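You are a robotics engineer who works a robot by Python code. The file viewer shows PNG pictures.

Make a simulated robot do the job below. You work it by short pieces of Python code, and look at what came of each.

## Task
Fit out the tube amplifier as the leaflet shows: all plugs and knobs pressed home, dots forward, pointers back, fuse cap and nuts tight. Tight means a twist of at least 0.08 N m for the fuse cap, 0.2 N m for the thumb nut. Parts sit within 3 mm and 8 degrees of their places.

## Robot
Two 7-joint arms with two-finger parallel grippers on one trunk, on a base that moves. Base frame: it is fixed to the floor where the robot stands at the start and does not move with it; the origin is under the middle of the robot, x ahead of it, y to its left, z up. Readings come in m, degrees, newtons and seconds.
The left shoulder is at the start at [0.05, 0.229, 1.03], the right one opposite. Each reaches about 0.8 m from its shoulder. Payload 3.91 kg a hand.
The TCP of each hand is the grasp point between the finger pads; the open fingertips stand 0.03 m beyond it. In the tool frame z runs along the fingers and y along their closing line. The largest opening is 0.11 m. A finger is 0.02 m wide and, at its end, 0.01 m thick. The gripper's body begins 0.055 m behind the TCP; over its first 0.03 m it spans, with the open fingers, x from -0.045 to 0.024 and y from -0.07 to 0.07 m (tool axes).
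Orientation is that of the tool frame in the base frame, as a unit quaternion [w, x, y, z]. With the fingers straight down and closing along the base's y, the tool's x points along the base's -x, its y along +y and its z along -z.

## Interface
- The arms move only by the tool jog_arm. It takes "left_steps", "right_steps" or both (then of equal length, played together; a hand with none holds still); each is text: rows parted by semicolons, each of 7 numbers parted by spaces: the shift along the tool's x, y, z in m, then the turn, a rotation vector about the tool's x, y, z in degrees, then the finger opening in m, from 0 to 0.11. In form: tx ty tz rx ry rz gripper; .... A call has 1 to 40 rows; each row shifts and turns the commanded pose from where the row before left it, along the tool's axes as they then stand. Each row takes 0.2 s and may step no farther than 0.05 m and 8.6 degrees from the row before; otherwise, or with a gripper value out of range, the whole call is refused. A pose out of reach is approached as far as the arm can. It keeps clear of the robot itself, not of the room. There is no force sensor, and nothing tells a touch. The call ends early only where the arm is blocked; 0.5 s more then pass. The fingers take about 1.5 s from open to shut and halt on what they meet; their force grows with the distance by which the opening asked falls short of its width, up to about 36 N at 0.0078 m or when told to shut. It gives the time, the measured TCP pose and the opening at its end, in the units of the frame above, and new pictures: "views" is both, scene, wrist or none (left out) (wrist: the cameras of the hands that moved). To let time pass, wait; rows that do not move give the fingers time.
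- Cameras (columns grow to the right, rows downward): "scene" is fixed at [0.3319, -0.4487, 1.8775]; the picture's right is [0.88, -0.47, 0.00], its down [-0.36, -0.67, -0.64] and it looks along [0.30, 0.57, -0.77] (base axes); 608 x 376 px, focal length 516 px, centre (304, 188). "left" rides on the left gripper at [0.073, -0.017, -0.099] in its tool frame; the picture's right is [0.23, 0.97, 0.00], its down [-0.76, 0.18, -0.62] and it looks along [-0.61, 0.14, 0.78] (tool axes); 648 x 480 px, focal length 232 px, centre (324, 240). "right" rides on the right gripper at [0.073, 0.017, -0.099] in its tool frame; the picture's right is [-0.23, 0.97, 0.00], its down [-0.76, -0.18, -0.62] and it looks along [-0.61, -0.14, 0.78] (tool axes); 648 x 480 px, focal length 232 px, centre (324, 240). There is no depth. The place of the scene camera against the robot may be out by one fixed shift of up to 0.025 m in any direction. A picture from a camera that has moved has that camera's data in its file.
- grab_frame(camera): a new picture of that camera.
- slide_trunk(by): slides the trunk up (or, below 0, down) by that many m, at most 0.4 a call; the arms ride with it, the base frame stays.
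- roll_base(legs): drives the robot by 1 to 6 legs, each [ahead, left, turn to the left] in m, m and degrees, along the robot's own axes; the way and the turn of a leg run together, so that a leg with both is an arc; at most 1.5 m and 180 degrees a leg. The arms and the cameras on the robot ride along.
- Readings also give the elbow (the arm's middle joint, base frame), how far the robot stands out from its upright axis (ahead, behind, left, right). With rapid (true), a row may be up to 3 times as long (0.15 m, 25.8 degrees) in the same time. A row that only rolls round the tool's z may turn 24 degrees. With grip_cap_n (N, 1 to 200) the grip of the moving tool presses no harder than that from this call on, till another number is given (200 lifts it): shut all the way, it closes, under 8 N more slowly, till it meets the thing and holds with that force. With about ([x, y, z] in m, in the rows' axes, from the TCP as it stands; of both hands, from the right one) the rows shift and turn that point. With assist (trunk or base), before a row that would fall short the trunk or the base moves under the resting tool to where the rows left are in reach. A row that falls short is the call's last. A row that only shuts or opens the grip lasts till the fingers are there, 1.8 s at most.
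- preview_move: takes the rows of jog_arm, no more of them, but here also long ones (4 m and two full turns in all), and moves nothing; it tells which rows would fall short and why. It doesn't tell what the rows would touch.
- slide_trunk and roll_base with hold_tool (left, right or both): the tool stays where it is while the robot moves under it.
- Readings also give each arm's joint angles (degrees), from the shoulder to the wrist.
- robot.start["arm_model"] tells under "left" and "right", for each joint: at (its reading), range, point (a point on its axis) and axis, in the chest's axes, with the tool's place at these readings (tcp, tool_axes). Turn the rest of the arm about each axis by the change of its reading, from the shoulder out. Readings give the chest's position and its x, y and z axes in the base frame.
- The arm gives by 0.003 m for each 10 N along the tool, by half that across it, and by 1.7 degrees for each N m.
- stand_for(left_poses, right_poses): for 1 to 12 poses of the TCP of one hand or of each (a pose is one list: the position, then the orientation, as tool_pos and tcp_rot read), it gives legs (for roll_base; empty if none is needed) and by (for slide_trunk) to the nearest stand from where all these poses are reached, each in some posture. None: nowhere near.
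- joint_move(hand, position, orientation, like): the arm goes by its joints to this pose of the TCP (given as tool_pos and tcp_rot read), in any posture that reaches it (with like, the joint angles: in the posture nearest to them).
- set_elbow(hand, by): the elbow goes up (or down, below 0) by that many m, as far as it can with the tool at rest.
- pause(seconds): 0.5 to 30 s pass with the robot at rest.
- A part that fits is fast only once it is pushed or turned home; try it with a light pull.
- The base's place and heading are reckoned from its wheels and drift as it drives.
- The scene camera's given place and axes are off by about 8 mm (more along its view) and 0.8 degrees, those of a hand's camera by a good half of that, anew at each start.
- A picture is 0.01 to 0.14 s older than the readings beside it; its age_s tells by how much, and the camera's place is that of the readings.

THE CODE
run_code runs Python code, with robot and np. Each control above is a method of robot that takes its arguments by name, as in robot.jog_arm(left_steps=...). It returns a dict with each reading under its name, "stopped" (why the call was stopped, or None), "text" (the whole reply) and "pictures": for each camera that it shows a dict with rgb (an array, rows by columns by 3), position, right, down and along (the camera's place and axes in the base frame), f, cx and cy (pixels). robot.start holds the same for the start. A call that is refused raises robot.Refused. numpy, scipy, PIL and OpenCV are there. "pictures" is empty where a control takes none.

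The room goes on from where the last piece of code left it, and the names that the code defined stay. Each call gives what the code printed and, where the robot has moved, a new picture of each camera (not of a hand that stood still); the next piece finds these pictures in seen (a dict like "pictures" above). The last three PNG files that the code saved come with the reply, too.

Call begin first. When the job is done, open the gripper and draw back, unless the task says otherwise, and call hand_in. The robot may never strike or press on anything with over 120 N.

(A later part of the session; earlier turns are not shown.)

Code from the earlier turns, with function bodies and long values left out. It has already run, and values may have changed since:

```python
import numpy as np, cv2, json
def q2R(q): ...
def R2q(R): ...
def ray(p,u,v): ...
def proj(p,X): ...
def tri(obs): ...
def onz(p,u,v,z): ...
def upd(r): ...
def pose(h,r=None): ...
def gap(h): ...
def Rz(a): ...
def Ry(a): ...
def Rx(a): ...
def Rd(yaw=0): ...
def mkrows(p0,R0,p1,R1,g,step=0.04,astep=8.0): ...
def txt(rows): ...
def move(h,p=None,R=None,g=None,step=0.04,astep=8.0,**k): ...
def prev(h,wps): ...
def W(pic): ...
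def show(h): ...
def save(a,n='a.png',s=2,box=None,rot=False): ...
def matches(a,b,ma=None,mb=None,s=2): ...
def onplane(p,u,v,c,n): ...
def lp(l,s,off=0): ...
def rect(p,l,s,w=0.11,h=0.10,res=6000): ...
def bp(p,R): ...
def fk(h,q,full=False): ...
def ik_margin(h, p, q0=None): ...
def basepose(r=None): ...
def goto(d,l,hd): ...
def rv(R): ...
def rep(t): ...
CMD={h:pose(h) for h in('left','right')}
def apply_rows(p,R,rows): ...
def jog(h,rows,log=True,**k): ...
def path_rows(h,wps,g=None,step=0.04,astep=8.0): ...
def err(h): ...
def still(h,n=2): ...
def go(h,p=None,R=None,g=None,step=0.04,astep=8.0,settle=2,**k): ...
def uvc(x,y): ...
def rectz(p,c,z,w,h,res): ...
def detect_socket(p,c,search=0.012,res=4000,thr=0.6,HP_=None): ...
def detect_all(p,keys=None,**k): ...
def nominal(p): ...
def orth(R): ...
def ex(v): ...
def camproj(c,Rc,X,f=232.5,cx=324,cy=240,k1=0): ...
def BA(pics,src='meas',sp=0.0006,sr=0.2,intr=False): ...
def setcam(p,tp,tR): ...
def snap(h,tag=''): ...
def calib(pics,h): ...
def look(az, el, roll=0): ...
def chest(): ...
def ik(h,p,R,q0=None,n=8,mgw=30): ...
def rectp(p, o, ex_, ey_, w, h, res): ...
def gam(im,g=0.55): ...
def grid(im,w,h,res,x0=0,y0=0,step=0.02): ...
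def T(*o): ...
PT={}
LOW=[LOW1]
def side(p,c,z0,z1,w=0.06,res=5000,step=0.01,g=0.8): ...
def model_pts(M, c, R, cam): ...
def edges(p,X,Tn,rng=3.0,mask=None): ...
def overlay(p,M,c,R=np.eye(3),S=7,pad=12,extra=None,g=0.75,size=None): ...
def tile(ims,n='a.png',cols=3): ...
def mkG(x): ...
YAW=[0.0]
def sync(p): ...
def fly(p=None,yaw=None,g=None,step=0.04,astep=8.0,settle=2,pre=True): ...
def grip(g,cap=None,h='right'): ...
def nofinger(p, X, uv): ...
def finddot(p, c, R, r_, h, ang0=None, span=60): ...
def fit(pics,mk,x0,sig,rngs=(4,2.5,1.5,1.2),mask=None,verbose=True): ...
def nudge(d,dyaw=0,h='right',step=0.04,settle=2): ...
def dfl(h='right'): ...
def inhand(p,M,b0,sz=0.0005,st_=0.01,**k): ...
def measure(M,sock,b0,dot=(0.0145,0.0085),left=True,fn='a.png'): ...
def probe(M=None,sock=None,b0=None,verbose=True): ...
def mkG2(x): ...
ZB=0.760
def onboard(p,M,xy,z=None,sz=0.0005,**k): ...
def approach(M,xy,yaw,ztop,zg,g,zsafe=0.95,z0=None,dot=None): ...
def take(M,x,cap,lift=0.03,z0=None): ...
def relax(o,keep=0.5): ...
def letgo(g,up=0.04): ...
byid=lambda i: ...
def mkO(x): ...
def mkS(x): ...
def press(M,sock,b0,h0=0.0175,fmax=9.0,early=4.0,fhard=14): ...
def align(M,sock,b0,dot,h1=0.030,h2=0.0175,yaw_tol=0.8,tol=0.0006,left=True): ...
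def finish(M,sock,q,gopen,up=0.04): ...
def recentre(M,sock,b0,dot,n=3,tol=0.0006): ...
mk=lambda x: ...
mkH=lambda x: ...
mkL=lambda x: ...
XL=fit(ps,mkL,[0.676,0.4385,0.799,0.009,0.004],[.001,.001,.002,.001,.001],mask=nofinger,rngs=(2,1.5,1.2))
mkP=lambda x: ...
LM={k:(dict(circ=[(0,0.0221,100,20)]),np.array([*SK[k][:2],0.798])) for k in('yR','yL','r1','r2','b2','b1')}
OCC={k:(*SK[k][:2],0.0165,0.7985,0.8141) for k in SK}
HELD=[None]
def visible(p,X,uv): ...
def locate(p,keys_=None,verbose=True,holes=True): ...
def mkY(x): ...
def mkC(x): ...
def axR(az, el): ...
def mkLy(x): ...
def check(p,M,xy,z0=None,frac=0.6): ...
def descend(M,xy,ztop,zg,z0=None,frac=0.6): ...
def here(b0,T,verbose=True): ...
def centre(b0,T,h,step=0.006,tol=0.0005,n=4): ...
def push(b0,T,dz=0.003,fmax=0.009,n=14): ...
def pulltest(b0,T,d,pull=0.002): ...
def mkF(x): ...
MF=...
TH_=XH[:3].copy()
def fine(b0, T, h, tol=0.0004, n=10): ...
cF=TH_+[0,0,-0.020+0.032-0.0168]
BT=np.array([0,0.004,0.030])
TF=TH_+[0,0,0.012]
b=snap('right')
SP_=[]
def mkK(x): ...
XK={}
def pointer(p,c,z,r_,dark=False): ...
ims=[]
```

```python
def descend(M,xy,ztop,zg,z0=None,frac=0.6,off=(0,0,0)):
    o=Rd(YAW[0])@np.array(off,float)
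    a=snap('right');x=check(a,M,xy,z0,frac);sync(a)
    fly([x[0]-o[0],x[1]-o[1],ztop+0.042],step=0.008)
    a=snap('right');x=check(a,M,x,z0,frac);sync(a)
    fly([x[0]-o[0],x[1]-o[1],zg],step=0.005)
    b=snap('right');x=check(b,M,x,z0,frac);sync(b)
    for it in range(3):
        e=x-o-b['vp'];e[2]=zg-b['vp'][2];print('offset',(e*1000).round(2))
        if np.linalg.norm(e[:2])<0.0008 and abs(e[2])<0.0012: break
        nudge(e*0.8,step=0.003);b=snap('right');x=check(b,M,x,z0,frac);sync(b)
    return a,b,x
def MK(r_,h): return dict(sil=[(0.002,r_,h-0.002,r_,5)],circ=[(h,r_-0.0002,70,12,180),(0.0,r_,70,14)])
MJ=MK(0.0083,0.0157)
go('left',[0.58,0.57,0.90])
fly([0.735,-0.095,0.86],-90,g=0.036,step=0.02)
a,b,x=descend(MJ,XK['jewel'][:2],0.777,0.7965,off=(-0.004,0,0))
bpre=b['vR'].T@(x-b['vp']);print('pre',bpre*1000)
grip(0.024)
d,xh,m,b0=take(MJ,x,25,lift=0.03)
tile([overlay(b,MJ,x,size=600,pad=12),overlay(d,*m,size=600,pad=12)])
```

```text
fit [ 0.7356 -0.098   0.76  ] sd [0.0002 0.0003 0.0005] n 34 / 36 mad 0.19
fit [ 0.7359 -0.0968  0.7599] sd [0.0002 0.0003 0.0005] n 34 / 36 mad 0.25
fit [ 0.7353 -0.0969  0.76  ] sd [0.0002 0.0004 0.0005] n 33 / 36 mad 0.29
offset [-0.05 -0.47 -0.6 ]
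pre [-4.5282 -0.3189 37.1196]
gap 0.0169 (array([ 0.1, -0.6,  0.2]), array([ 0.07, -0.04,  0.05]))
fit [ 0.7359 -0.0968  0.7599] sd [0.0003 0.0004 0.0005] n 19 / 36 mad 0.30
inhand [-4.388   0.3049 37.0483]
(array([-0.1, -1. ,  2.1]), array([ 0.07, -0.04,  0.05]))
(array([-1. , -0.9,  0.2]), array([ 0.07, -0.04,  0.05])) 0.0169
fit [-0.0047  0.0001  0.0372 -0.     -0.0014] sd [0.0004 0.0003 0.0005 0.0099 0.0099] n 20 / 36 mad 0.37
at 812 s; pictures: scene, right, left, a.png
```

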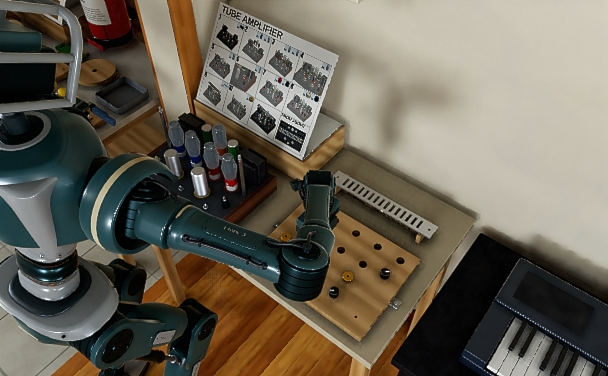

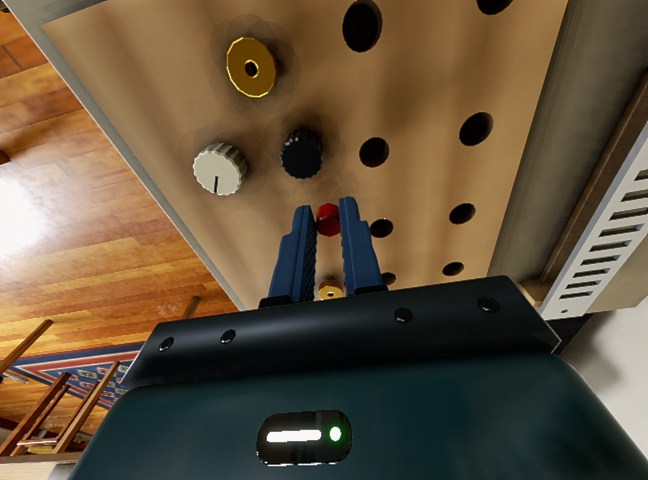

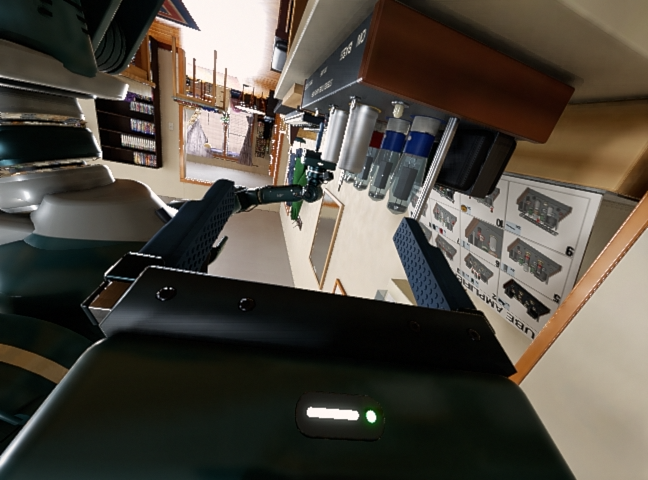

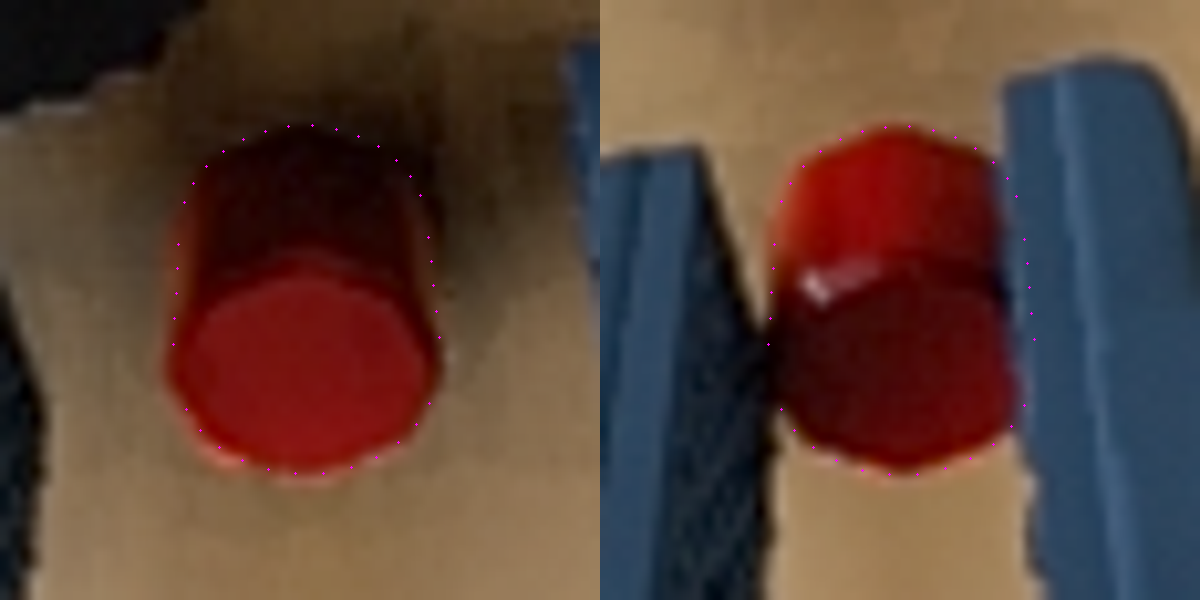

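```python
B0=np.array([-0.0046,0.0001,0.0371]);HELD[0]=(0.013,0.02,0.037);TL_=np.array([XL[0],XL[1],0.7995])
fly([0.735,-0.093,0.93],step=0.02);fly([0.70,0.03,1.03],-45,step=0.03);fly([0.665,0.43,1.03],0,step=0.03);fly([0.665,0.438,0.91],step=0.015)
centre(B0,TL_,0.030,tol=0.0012)
r_,e,d_=here(B0,TL_);sync(r_)
nudge([-e[0],-e[1],0.0145-e[2]],step=0.004)
r_,e,d_=fine(B0,TL_,0.0145,tol=0.0005,n=6)
l_=snap('left');xh,m=inhand(r_,MJ,B0)
tile([overlay(r_,*m,size=600,pad=22,extra=[TL_]),side(l_,TL_,0.79,0.85,0.06,10000,step=0.005),side(l_,TL_,0.84,0.97,0.18,4600,step=0)])
```

```text
e [ 0.43  0.45 29.53] give [ 0.5  0.4 -0.5] rot [0.01 0.13 0.19] tilt [-0.13  0.01] gap 0.0169
e [ 0.44  0.45 29.5 ] give [ 0. -0. -0.] rot [-0.  0.  0.] tilt [-0.13  0.01] gap 0.0169
e [-0.49  0.29 13.94] give [-0.5  0.3 -0.6] rot [0.02 0.   0.02] tilt [-0.14  0.02] gap 0.0169
e [ 0.23 -0.41 14.23] give [-0.  -0.3 -0.6] rot [ 0.03 -0.05 -0.01] tilt [-0.08  0.04] gap 0.0169
fit [-0.0048 -0.0004  0.037  -0.0007  0.0003] sd [0.0003 0.0003 0.0005 0.0099 0.0099] n 20 / 36 mad 0.24
at 826 s; pictures: scene, right
```

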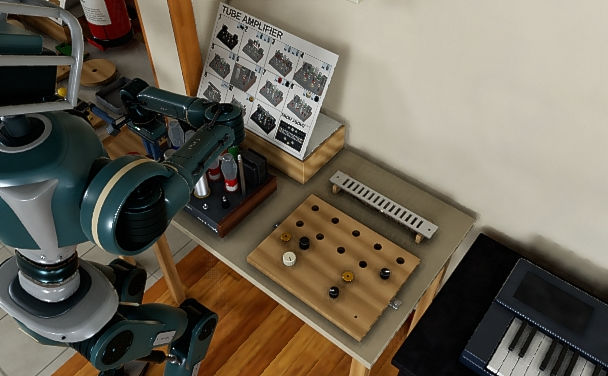

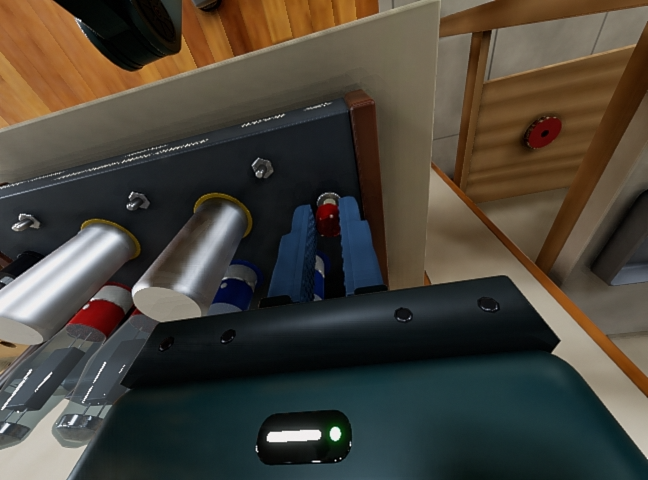

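View /workdir/runs/start0/a.png

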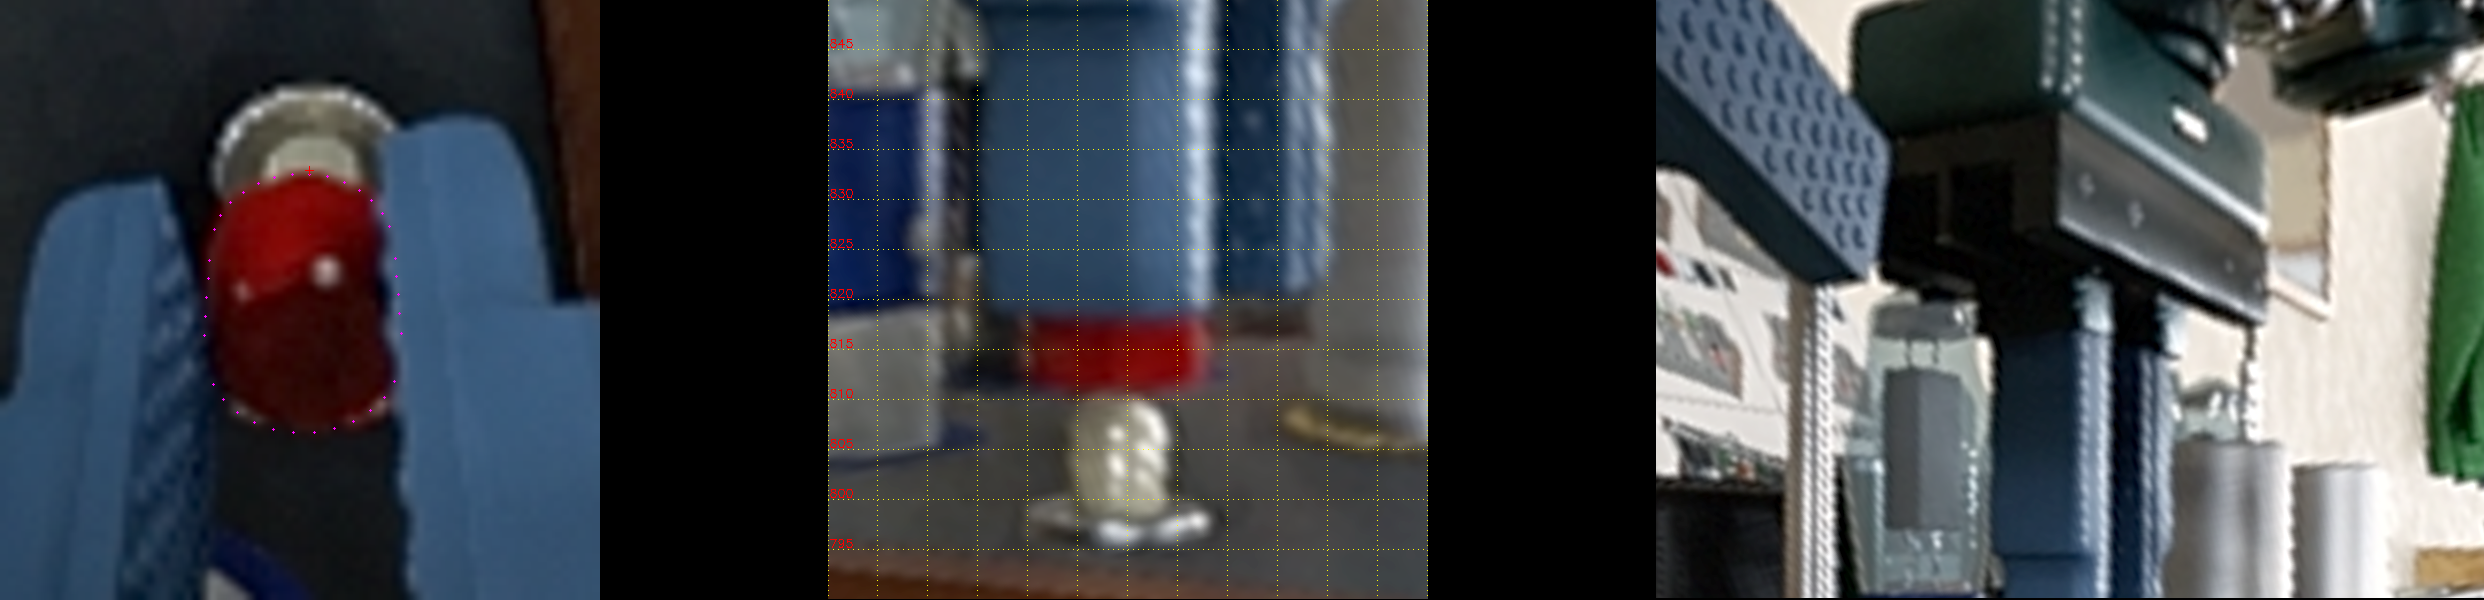

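```python
sync(r_)
r_,e,d_=push(B0,TL_,dz=0.002,fmax=0.0055,n=12)
l_=snap('left');xh,m=inhand(r_,MJ,B0,sz=0.0015)
tile([overlay(r_,*m,size=600,pad=22,extra=[TL_]),side(l_,TL_,0.79,0.85,0.06,10000,step=0.005)])
```

```text
e [ 0.24 -0.5  12.86] give [ 0.  -0.1  0.6] rot [-0.02  0.03  0.03] tilt [-0.11  0.02] gap 0.0169
e [ 0.32 -0.47 10.57] give [ 0.1 -0.1  0.3] rot [-0.02  0.03 -0.01] tilt [-0.12  0.02] gap 0.0169
e [ 0.11 -0.19  9.02] give [-0.1  0.2  0.8] rot [0.08 0.03 0.03] tilt [-0.11  0.12] gap 0.0169
e [ 0.22 -0.18  7.54] give [0.  0.2 1.3] rot [-0.02  0.06  0.03] tilt [-0.15  0.02] gap 0.0169
e [ 0.28 -0.12  5.53] give [0.1 0.3 1.3] rot [-0.01  0.06 -0.01] tilt [-0.15  0.03] gap 0.0169
e [ 0.26 -0.12  3.5 ] give [0.1 0.3 1.3] rot [ 0.01  0.07 -0.  ] tilt [-0.15  0.05] gap 0.0169
e [0.22 0.08 1.3 ] give [0.  0.5 1.1] rot [-0.    0.07 -0.01] tilt [-0.16  0.04] gap 0.0169
e [0.16 0.16 1.25] give [-0.1  0.5  3. ] rot [ 0.04 -0.02  0.  ] tilt [-0.07  0.08] gap 0.0169
e [0.12 0.2  1.04] give [-0.3  0.5  4.8] rot [ 0.16 -0.27 -0.02] tilt [0.18 0.19] gap 0.0169
e [0.06 0.12 0.82] give [-0.3  0.4  6.6] rot [ 0.24 -0.16  0.01] tilt [0.08 0.27] gap 0.0169
fit [-0.0034  0.      0.037   0.0002  0.0007] sd [0.0007 0.0004 0.0012 0.01   0.01  ] n 18 / 36 mad 0.18
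at 833 s; pictures: scene, right, a.png
```

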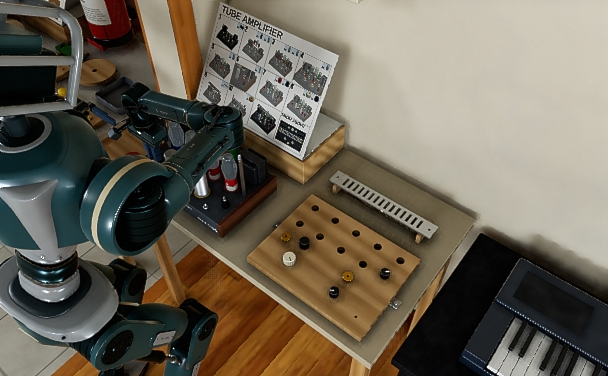

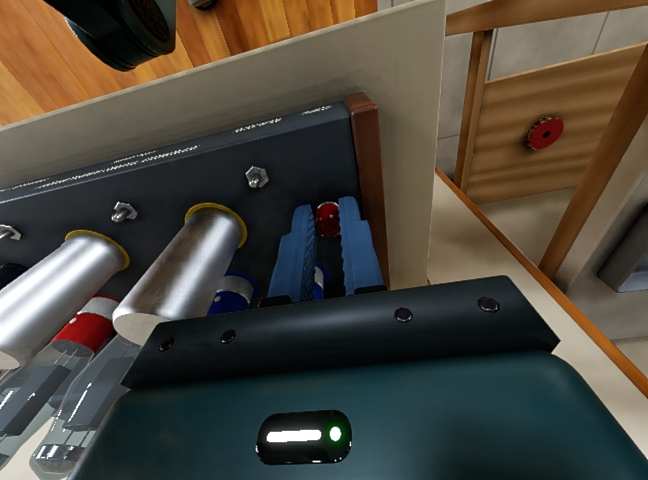

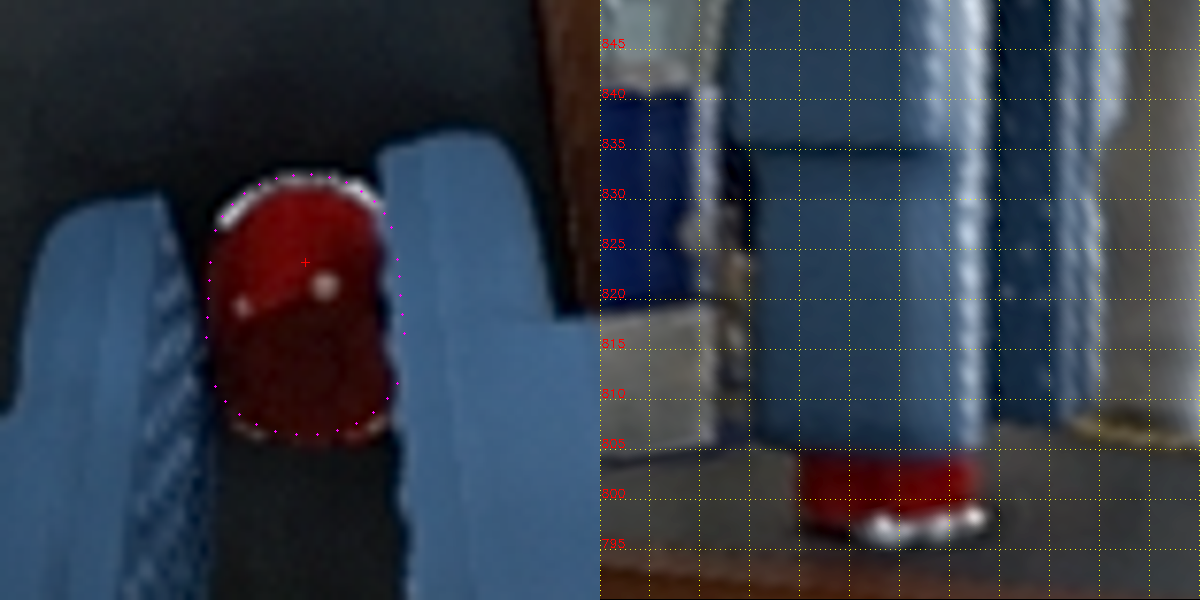

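```python
rose=pulltest(B0,TL_,d_,pull=0.0012)*1000;print('rose',rose)
if rose<0.7:
    HELD[0]=None;LM.pop('lamp');OCC['jewel']=(XL[0],XL[1],0.0087,0.7995,0.816)
    a,b=letgo(0.028,0.03);print((onboard(b,MJ,TL_,0.8,sz=0.001)-TL_)*1000)
    fly([0.665,0.438,1.02],step=0.02);fly([0.70,0.03,1.02],-45,step=0.03)
    go('left',[0.535,0.50,0.90],look(-78,-15,0))
    MCap=MK(0.0127,0.0243)
    fly([0.7266,-0.06,0.88],-45,g=0.042,step=0.02)
    a,b,x=descend(MCap,XK['cap'][:2],0.785,0.804)
    tile([overlay(b,MCap,x,size=600,pad=22)])
```

```text
pull e [-0.34  0.31  1.4 ] give [-0.5  0.6 -0.6] rot [0.15 0.09 0.02] tilt [-0.17  0.18] gap 0.0169
e [-0.26  0.16  1.14] give [-0.6  0.5  5.3] rot [ 0.13 -0.12 -0.  ] tilt [0.03 0.17] gap 0.0169
rose 0.25497890224668307
fit [0.6757 0.4394 0.8003] sd [0.0005 0.0002 0.0009] n 31 / 36 mad 0.33
[-0.5575  1.0889  0.7961]
fit [ 0.7257 -0.0599  0.76  ] sd [0.0002 0.0003 0.0005] n 34 / 36 mad 0.18
fit [ 0.726  -0.0597  0.7599] sd [0.0002 0.0003 0.0005] n 31 / 36 mad 0.25
fit [ 0.7258 -0.0598  0.7599] sd [0.0002 0.0003 0.0004] n 30 / 36 mad 0.35
offset [-1.38  1.19 -0.14]
fit [ 0.7262 -0.0596  0.7598] sd [0.0003 0.0003 0.0005] n 30 / 36 mad 0.41
offset [ 0.96 -0.06 -0.39]
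fit [ 0.7257 -0.0604  0.7599] sd [0.0003 0.0003 0.0005] n 27 / 36 mad 0.39
offset [ 0.39 -0.71 -0.88]
fit [ 0.7252 -0.0605  0.7598] sd [0.0002 0.0003 0.0005] n 29 / 36 mad 0.50
at 852 s; pictures: scene, right, left, a.png
```

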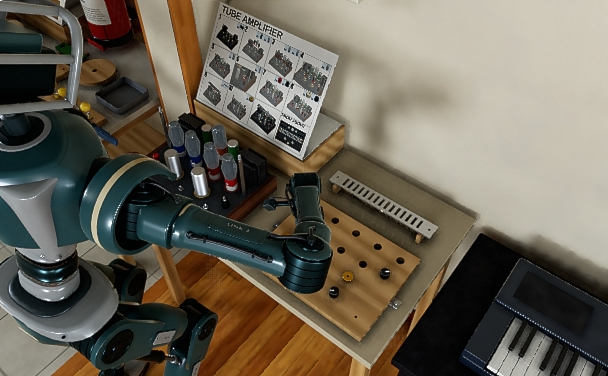

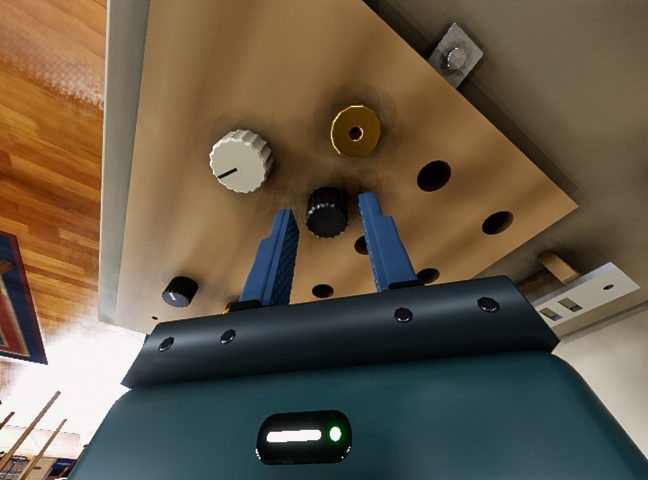

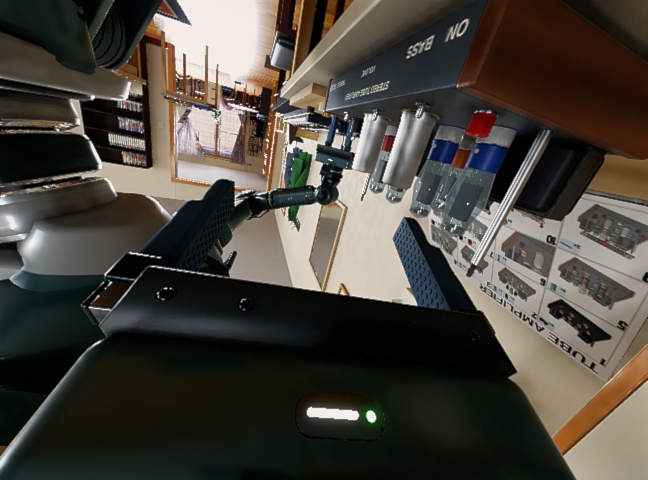

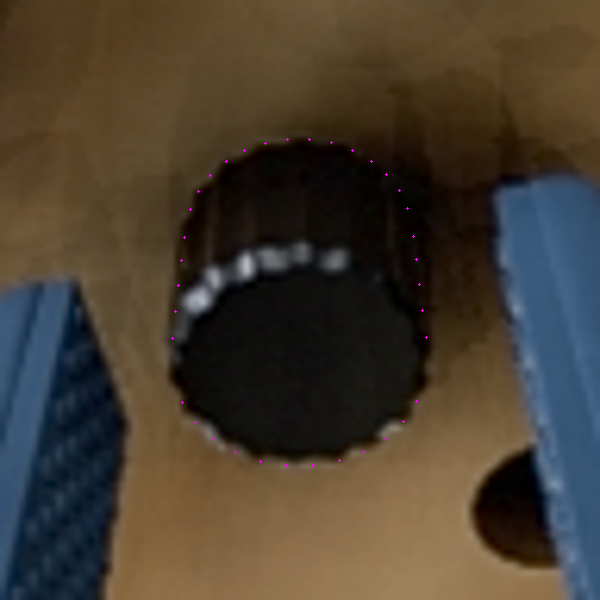

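```python
grip(0.033)
d,xh,m,b0=take(MCap,x,20,lift=0.03)
B0=xh[:3].copy();HELD[0]=(0.0135,0.018,B0[2])
if gap('right')<0.02: raise RuntimeError('no grip')
fly([0.72,-0.06,0.93],step=0.02);fly([0.68,0.03,1.02],-20,step=0.03);fly([0.66,0.1665,1.02],10,step=0.03);fly([0.67,0.1665,0.93],10,step=0.015)
centre(B0,TH_,0.018,tol=0.001)
r_,e,d_=here(B0,TH_);sync(r_)
nudge([-e[0],-e[1],0.003-e[2]],step=0.003)
r_,e,d_=fine(B0,TH_,0.003,tol=0.0005,n=6)
l_=snap('left')
tile([overlay(d,*m,size=500,pad=12),overlay(r_,MCap,r_['vp']+r_['vR']@B0,size=500,pad=22,g=0.5),side(l_,TH_,0.79,0.86,0.07,7000,g=0.6)])
```

```text
gap 0.0265 (array([ 0.5,  0.2, -0.2]), array([-0.02, -0.03, -0.1 ]))
fit [ 0.7253 -0.0603  0.7598] sd [0.0002 0.0004 0.0005] n 26 / 36 mad 0.47
inhand [ 0.7114  0.1004 42.6958]
(array([0.6, 0.7, 0.9]), array([ 0.04,  0.07, -0.1 ]))
(array([ 1.2,  1.5, -1.6]), array([ 0.04,  0.07, -0.1 ])) 0.0265
fit [ 0.0006 -0.0001  0.0429 -0.     -0.0035] sd [0.0003 0.0002 0.0004 0.0094 0.0096] n 28 / 36 mad 0.34
e [ 0.   -0.81 19.11] give [-0.1 -0.9  1.1] rot [ 0.14 -0.19  0.16] tilt [0.19 0.14] gap 0.0265
e [ 0.01 -0.8  19.09] give [ 0.  0. -0.] rot [0. 0. 0.] tilt [0.19 0.14] gap 0.0265
e [ 0.78 -0.6   3.76] give [ 0.8 -0.6  0.8] rot [-0.06  0.04 -0.03] tilt [0.15 0.08] gap 0.0265
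e [0.09 0.23 2.75] give [ 0.5 -0.   0.2] rot [-0.05  0.04 -0.03] tilt [0.15 0.09] gap 0.0265
at 868 s; pictures: scene, right, a.png
```

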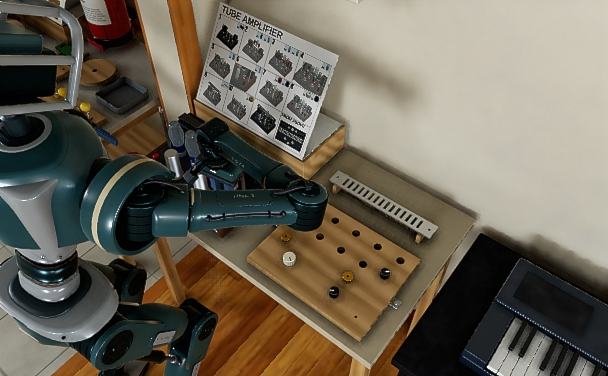

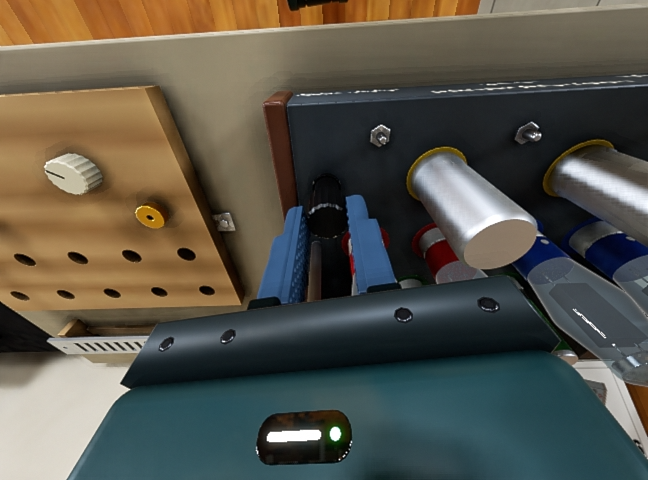

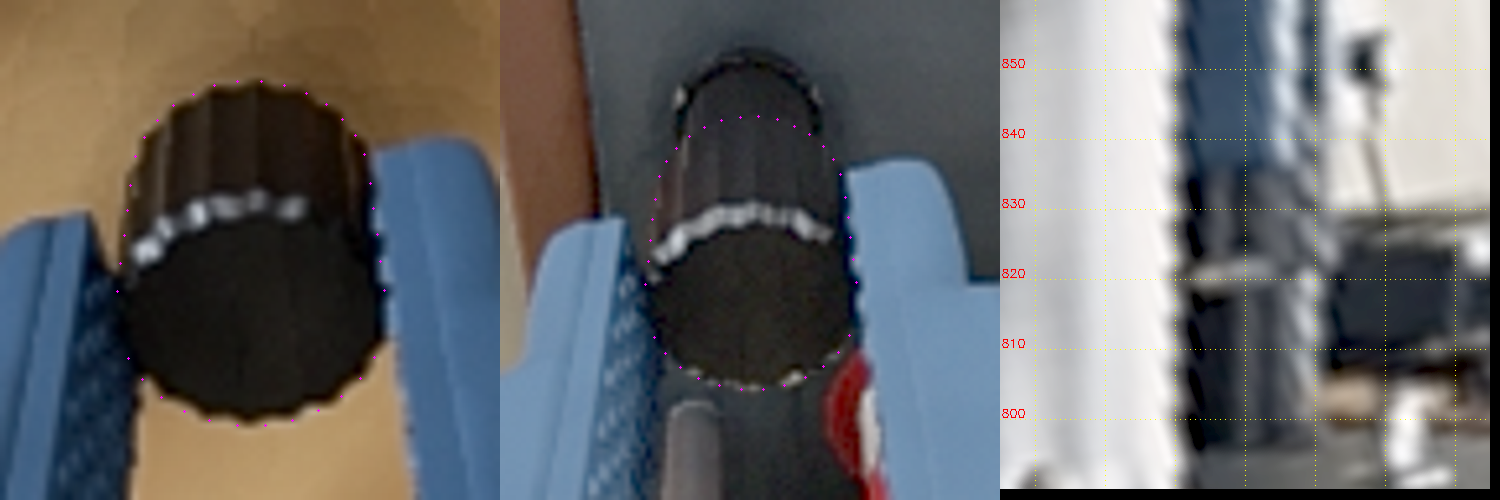

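```python
def turn_about(T,dyaw,dz=0,astep=6,settle=2):
    p,R=CMD['right'];n=int(np.ceil(abs(dyaw)/astep));wps=[]
    for i in range(1,n+1):
        Q=Rz(dyaw*i/n);wps.append((np.array([T[0],T[1],0])+Q@(p-[T[0],T[1],0])+[0,0,dz*i/n],Q@R))
    YAW[0]+=dyaw;return jog('right',path_rows('right',wps,astep=8.5)+still('right',settle))
sync(r_);turn_about(TH_,22)
r_,e,d_=fine(B0,TH_,0.002,tol=0.0005,n=6);sync(r_)
r_,e,d_=push(B0,TH_,dz=0.0015,fmax=0.0025,n=12)
l_=snap('left')
tile([overlay(r_,MCap,r_['vp']+r_['vR']@B0,size=500,pad=22,g=0.5),side(l_,TH_,0.79,0.86,0.07,7000,g=0.6)])
```

```text
e [0.2  0.16 2.37] give [ 0.2 -0.2 -0.4] rot [ 0.13 -0.02 -0.2 ] tilt [0.13 0.27] gap 0.0265
e [0.55 0.2  1.14] give [0.4 0.  0.3] rot [ 0.02  0.01 -0.09] tilt [0.11 0.29] gap 0.0265
e [0.03 0.94 0.39] give [-0.2  0.8  1. ] rot [-0.08 -0.09 -0.14] tilt [0.22 0.19] gap 0.0265
e [0.15 0.97 0.36] give [-0.   0.8  2.5] rot [-0.    0.02 -0.05] tilt [0.11 0.27] gap 0.0265
e [0.12 1.12 0.2 ] give [-0.3  1.   3.8] rot [ 0.01 -0.29 -0.14] tilt [0.42 0.29] gap 0.0265
at 872 s; pictures: scene, right, a.png
```

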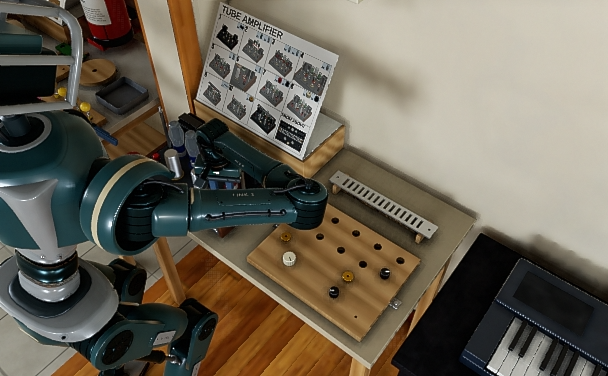

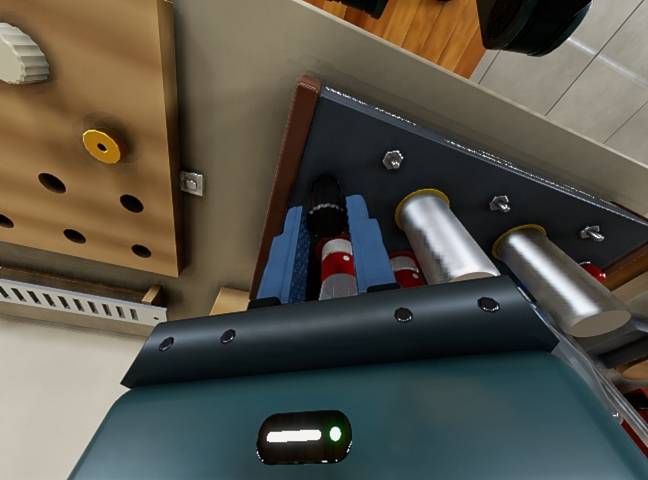

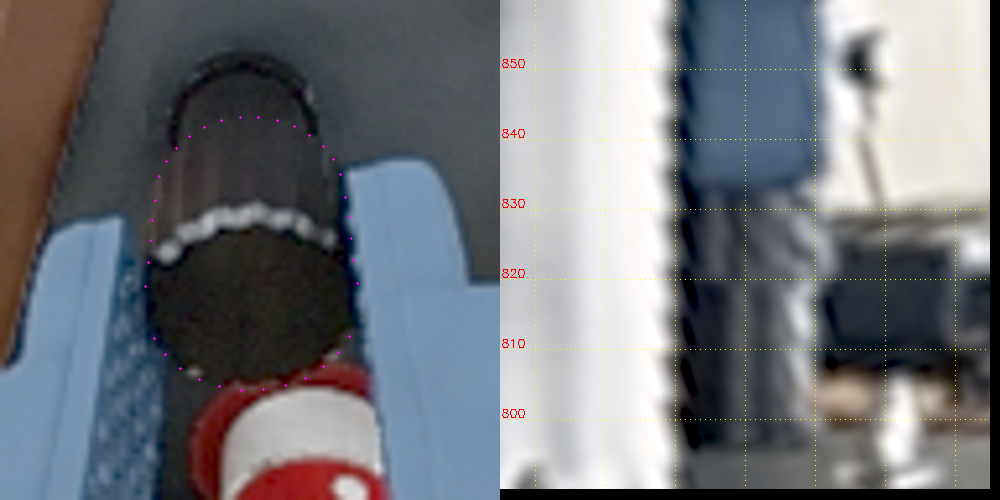

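```python
nudge([0,-0.0003,0.0048],step=0.003)
r_,e,d_=fine(B0,TH_,0.001,tol=0.0004,n=8);sync(r_)
r_,e,d_=push(B0,TH_,dz=0.0015,fmax=0.0022,n=12)
```

```text
e [-0.27 -0.05  2.01] give [-0.4  0.1  0.8] rot [-0.02  0.08 -0.17] tilt [0.05 0.25] gap 0.0265
e [-0.22 -0.05  1.12] give [-0.6  0.1  0.6] rot [-0.01 -0.03 -0.23] tilt [0.15 0.26] gap 0.0265
e [-0.14 -0.08 -0.91] give [ 0.1 -0.  -0.5] rot [-0.    0.06  0.06] tilt [0.1  0.26] gap 0.0265
e [-0.54 -0.25 -2.41] give [-0.3 -0.2 -0.5] rot [0.03 0.07 0.02] tilt [0.08 0.29] gap 0.0265
e [-0.51 -0.2  -2.46] give [-0.3 -0.2  0.9] rot [0.02 0.05 0.02] tilt [0.1  0.28] gap 0.0265
e [-0.52 -0.21 -2.52] give [-0.2 -0.2  2.4] rot [-0.01  0.08  0.01] tilt [0.08 0.25] gap 0.0265
at 877 s; pictures: scene
```

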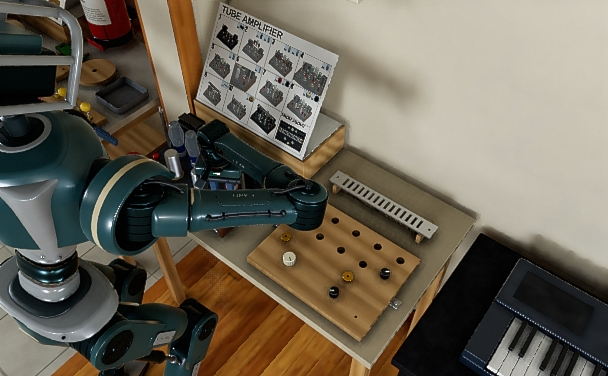

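```python
def yawof(R): return np.degrees(np.arctan2(-R[1,0],-R[0,0]))
for i in range(3):
    turn_about(TH_,-15,astep=5);r_,e,d_=here(B0,TH_);print('   yaw',round(yawof(r_['vR']),1))
tile([overlay(r_,MCap,r_['vp']+r_['vR']@B0,size=500,pad=22,g=0.5)])
```

```text
e [-0.48 -0.07 -2.41] give [-0.2 -0.1  2.5] rot [-0.02  0.07  0.49] tilt [0.14 0.2 ] gap 0.0265
   yaw 17.2
e [-0.42  0.02 -2.64] give [-0.2  0.   2.2] rot [-0.06 -0.04  0.3 ] tilt [0.3  0.09] gap 0.0265
   yaw 2.0
e [-0.32  0.2  -2.74] give [-0.1  0.2  2.1] rot [-0.09 -0.02  0.49] tilt [ 0.31 -0.01] gap 0.0265
   yaw -12.8
at 880 s; pictures: scene, right, a.png
```

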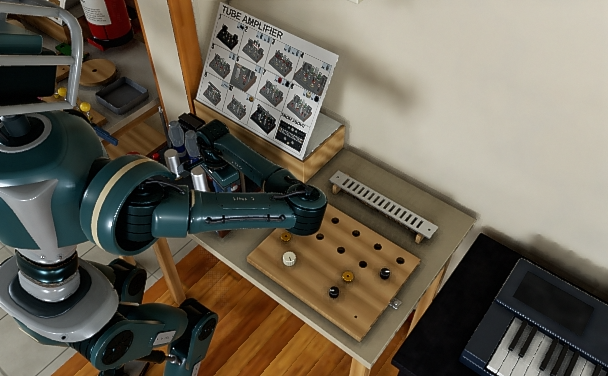

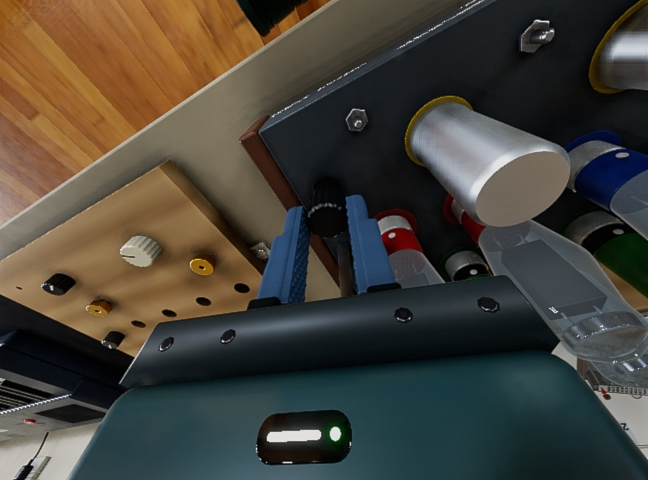

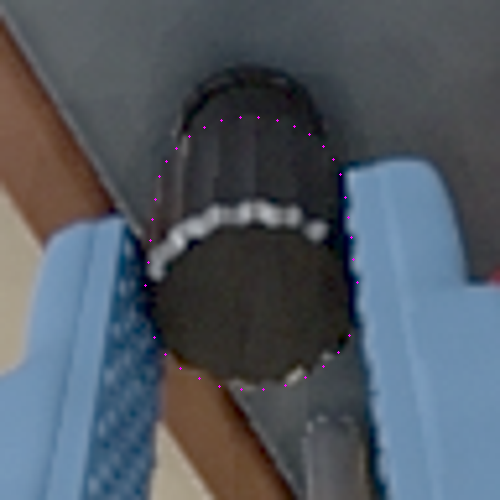

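```python
nudge([0,0,0.0042],step=0.003);r_,e,d_=here(B0,TH_)
nudge([0,0,-0.002],step=0.003);r_,e,d_=here(B0,TH_)
def flutes(p,T,ztop,r_,n=360):
    # unwrap the cap's side (just below its top) in world angles, on the camera side
    C=p['position']-T;pc=np.degrees(np.arctan2(C[1],C[0]))
    A,H=np.meshgrid(np.radians(pc+np.arange(-60,60.1,0.25)),ztop+np.arange(0.003,-0.02,-0.0002))
    X=np.stack([T[0]+r_*np.cos(A),T[1]+r_*np.sin(A),H],-1);uv=proj(p,X.reshape(-1,3)).reshape(*A.shape,2).astype(np.float32)-0.5
    return gam(cv2.remap(p['rgb'],uv[...,0],uv[...,1],cv2.INTER_CUBIC),0.5)
```

```text
e [-0.36  0.21 -2.65] give [-0.1  0.1 -2. ] rot [-0.05  0.09  0.45] tilt [0.2  0.03] gap 0.0265
e [-0.42  0.22 -2.61] give [-0.2  0.1  0.1] rot [-0.03  0.01  0.42] tilt [0.29 0.05] gap 0.0265
at 882 s; pictures: scene
```

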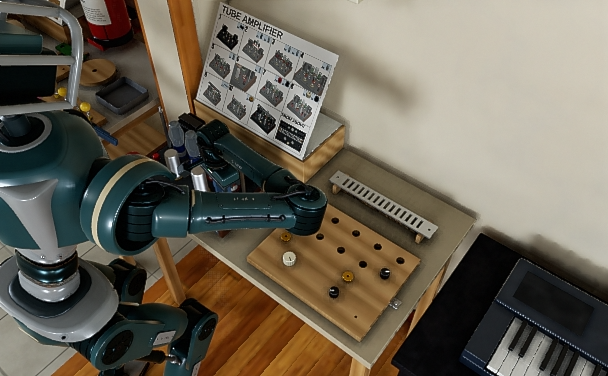

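```python
def strip(p,T,ztop,r_,hh=0.016):
    # unwrap in hand-fixed angles
    pc=yawof(p['vR'])+180
    A,H=np.meshgrid(np.radians(pc-12+np.arange(-55,55.1,0.25)),ztop+np.arange(0.002,-hh,-0.00025))
    X=np.stack([T[0]+r_*np.cos(A),T[1]+r_*np.sin(A),H],-1);uv=proj(p,X.reshape(-1,3)).reshape(*A.shape,2).astype(np.float32)-0.5
    im=cv2.remap(p['rgb'],uv[...,0],uv[...,1],cv2.INTER_CUBIC).astype(float)
    return (255*np.clip(im/np.percentile(im[14:],98),0,1)**0.8).astype(np.uint8)
def rewind(T,z,yaw,gopen):
    grip(gopen);b=np.zeros(3);Tz=np.array([T[0],T[1],z])
    r_,e,d=here(b,Tz,False);sync(r_);YAW[0]=YAW[0]+(yawof(r_['vR'])-YAW[0]+180)%360-180
    fly(Tz,yaw,step=0.003,astep=8,pre=False)
    for it in range(4):
        r_,e,d=here(b,Tz,False)
        if np.linalg.norm(e[:2])<0.0007 and abs(e[2])<0.0012: break
        nudge(-0.6*e)
    sync(r_);return r_,e
def stroke(T,z,y0,y1,gopen,cap,ztop,r_c,nstep=6,dz=-0.0003):
    r_,e=rewind(T,z,y0,gopen);grip(0.0,cap);Tz=np.array([T[0],T[1],z]);S_=[];log=[]
    for i in range(nstep+1):
        if i: turn_about(T,(y1-y0)/nstep,dz/nstep,astep=4)
        r_,e,d=here(np.zeros(3),Tz,False);lag=rv(r_['vR']@CMD['right'][1].T)[2]
        log.append((round(float(lag),2),round(gap('right')*1000,1),round(float(r_['vp'][2])*1000,1)));S_.append(strip(r_,T,ztop,r_c))
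        if abs(lag)>2.0 or np.linalg.norm(d)>0.004: print('BLOCKED',d,lag);break
    print('lag',[l[0] for l in log],'gap',[l[1] for l in log],'z',log[0][2],log[-1][2])
    return np.vstack(S_),r_
ZC=0.8437;SS=[]
for k in range(3):
    s_,r_=stroke(TH_,0.8625,32,-13,0.036,12,ZC-0.0003*k,0.0127);SS.append(s_)
tile(SS)
```

```text
lag [0.02, 0.11, 0.02, -0.13, 0.13, 0.13, -0.0] gap [26.2, 26.2, 26.2, 26.2, 26.2, 26.2, 26.2] z 863.1 862.7
lag [0.0, -0.31, -0.0, 0.09, -0.05, 0.27, -0.25] gap [26.8, 26.8, 26.8, 26.8, 26.8, 26.8, 26.8] z 862.8 862.5
lag [-0.04, -0.08, 0.03, -0.36, -0.03, 0.08, -0.06] gap [26.8, 26.8, 26.8, 26.8, 26.8, 26.1, 26.3] z 862.1 862.0
at 916 s; pictures: scene, a.png
```

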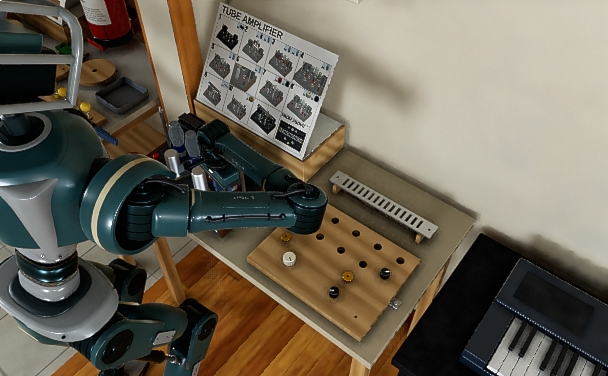

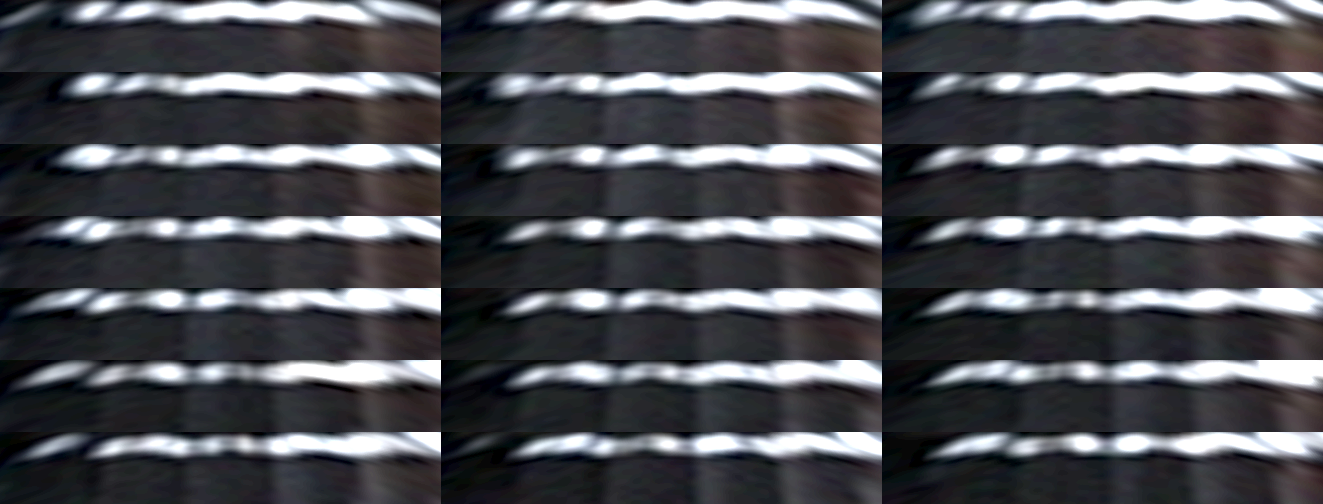

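```python
SS=[]
for k in range(3):
    s_,r_=stroke(TH_,0.862,32,-13,0.036,12,ZC-0.0009-0.0003*k,0.0127);SS.append(s_)
tile(SS)
```

```text
lag [0.01, 0.38, 0.23, 0.24, -0.07, 0.13, 0.3] gap [26.6, 26.6, 26.6, 26.6, 26.6, 26.6, 26.6] z 862.5 862.0
lag [0.02, 0.31, 0.26, -0.04, 0.35, 0.3, 0.01] gap [26.5, 26.5, 26.5, 26.5, 26.5, 26.5, 26.5] z 861.8 861.6
lag [-0.02, 0.1, -0.02, 0.12, 0.31, 0.27, 0.21] gap [26.7, 26.7, 26.7, 26.7, 26.7, 26.7, 26.8] z 862.0 862.1
at 951 s; pictures: scene, a.png
```

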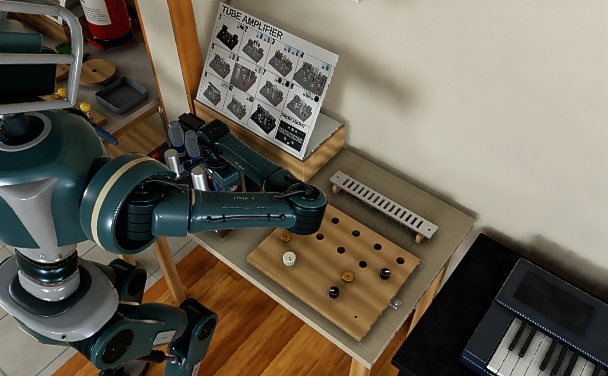

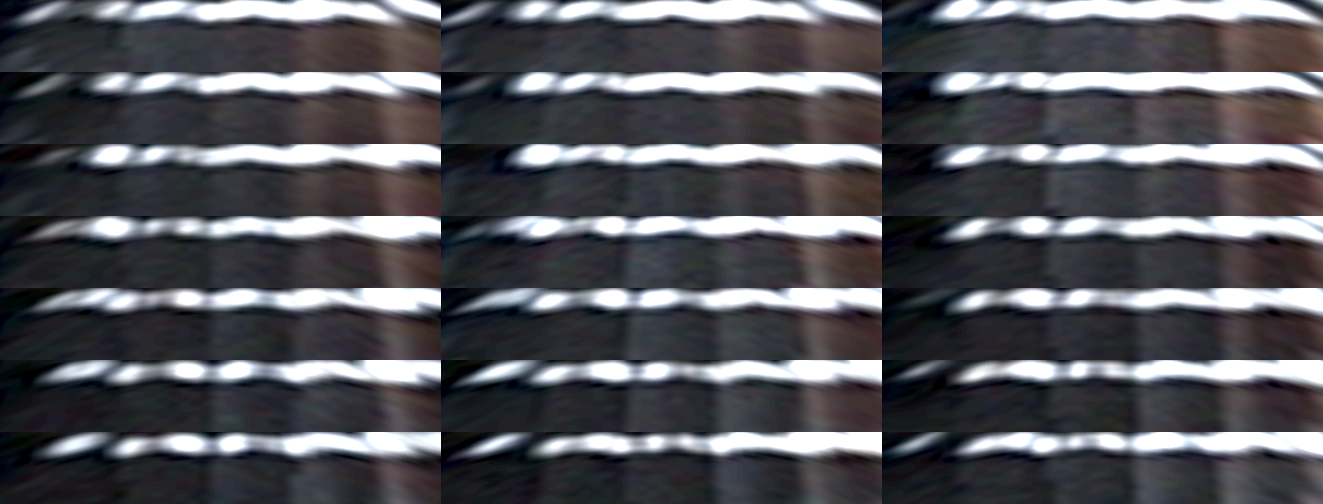

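```python
def capz(p,T,z0,r_c):
    mk=lambda x:(dict(circ=[(0,r_c,70,16,180),(0,r_c-0.0004,60,12)]),np.array([T[0],T[1],x[0]]),np.eye(3))
    return fit([p],mk,[z0],[0.002],mask=nofinger,verbose=False,rngs=(2,1.2))[0]
SS=[]
for k in range(3):
    s_,r_=stroke(TH_,0.8615,32,-13,0.036,12,ZC-0.0018-0.0003*k,0.0127);SS.append(s_);print('top',capz(r_,TH_,0.842,0.0127))
tile(SS)
```

```text
lag [-0.01, -0.16, -0.0, 0.02, -0.06, -0.12, -0.04] gap [26.3, 26.3, 26.3, 26.3, 26.3, 26.3, 26.3] z 861.5 861.1
top 0.8420222180940031
lag [-0.03, 0.09, -0.03, 0.04, -0.07, 0.11, 0.05] gap [26.5, 26.5, 26.5, 26.5, 26.5, 26.5, 26.5] z 861.6 861.7
top 0.842246171229813
lag [-0.02, 0.09, 0.05, -0.41, -0.13, -0.03, 0.06] gap [26.5, 26.5, 26.5, 26.5, 26.5, 26.5, 26.5] z 860.5 860.4
top 0.8420511995798218
at 986 s; pictures: scene, a.png
```

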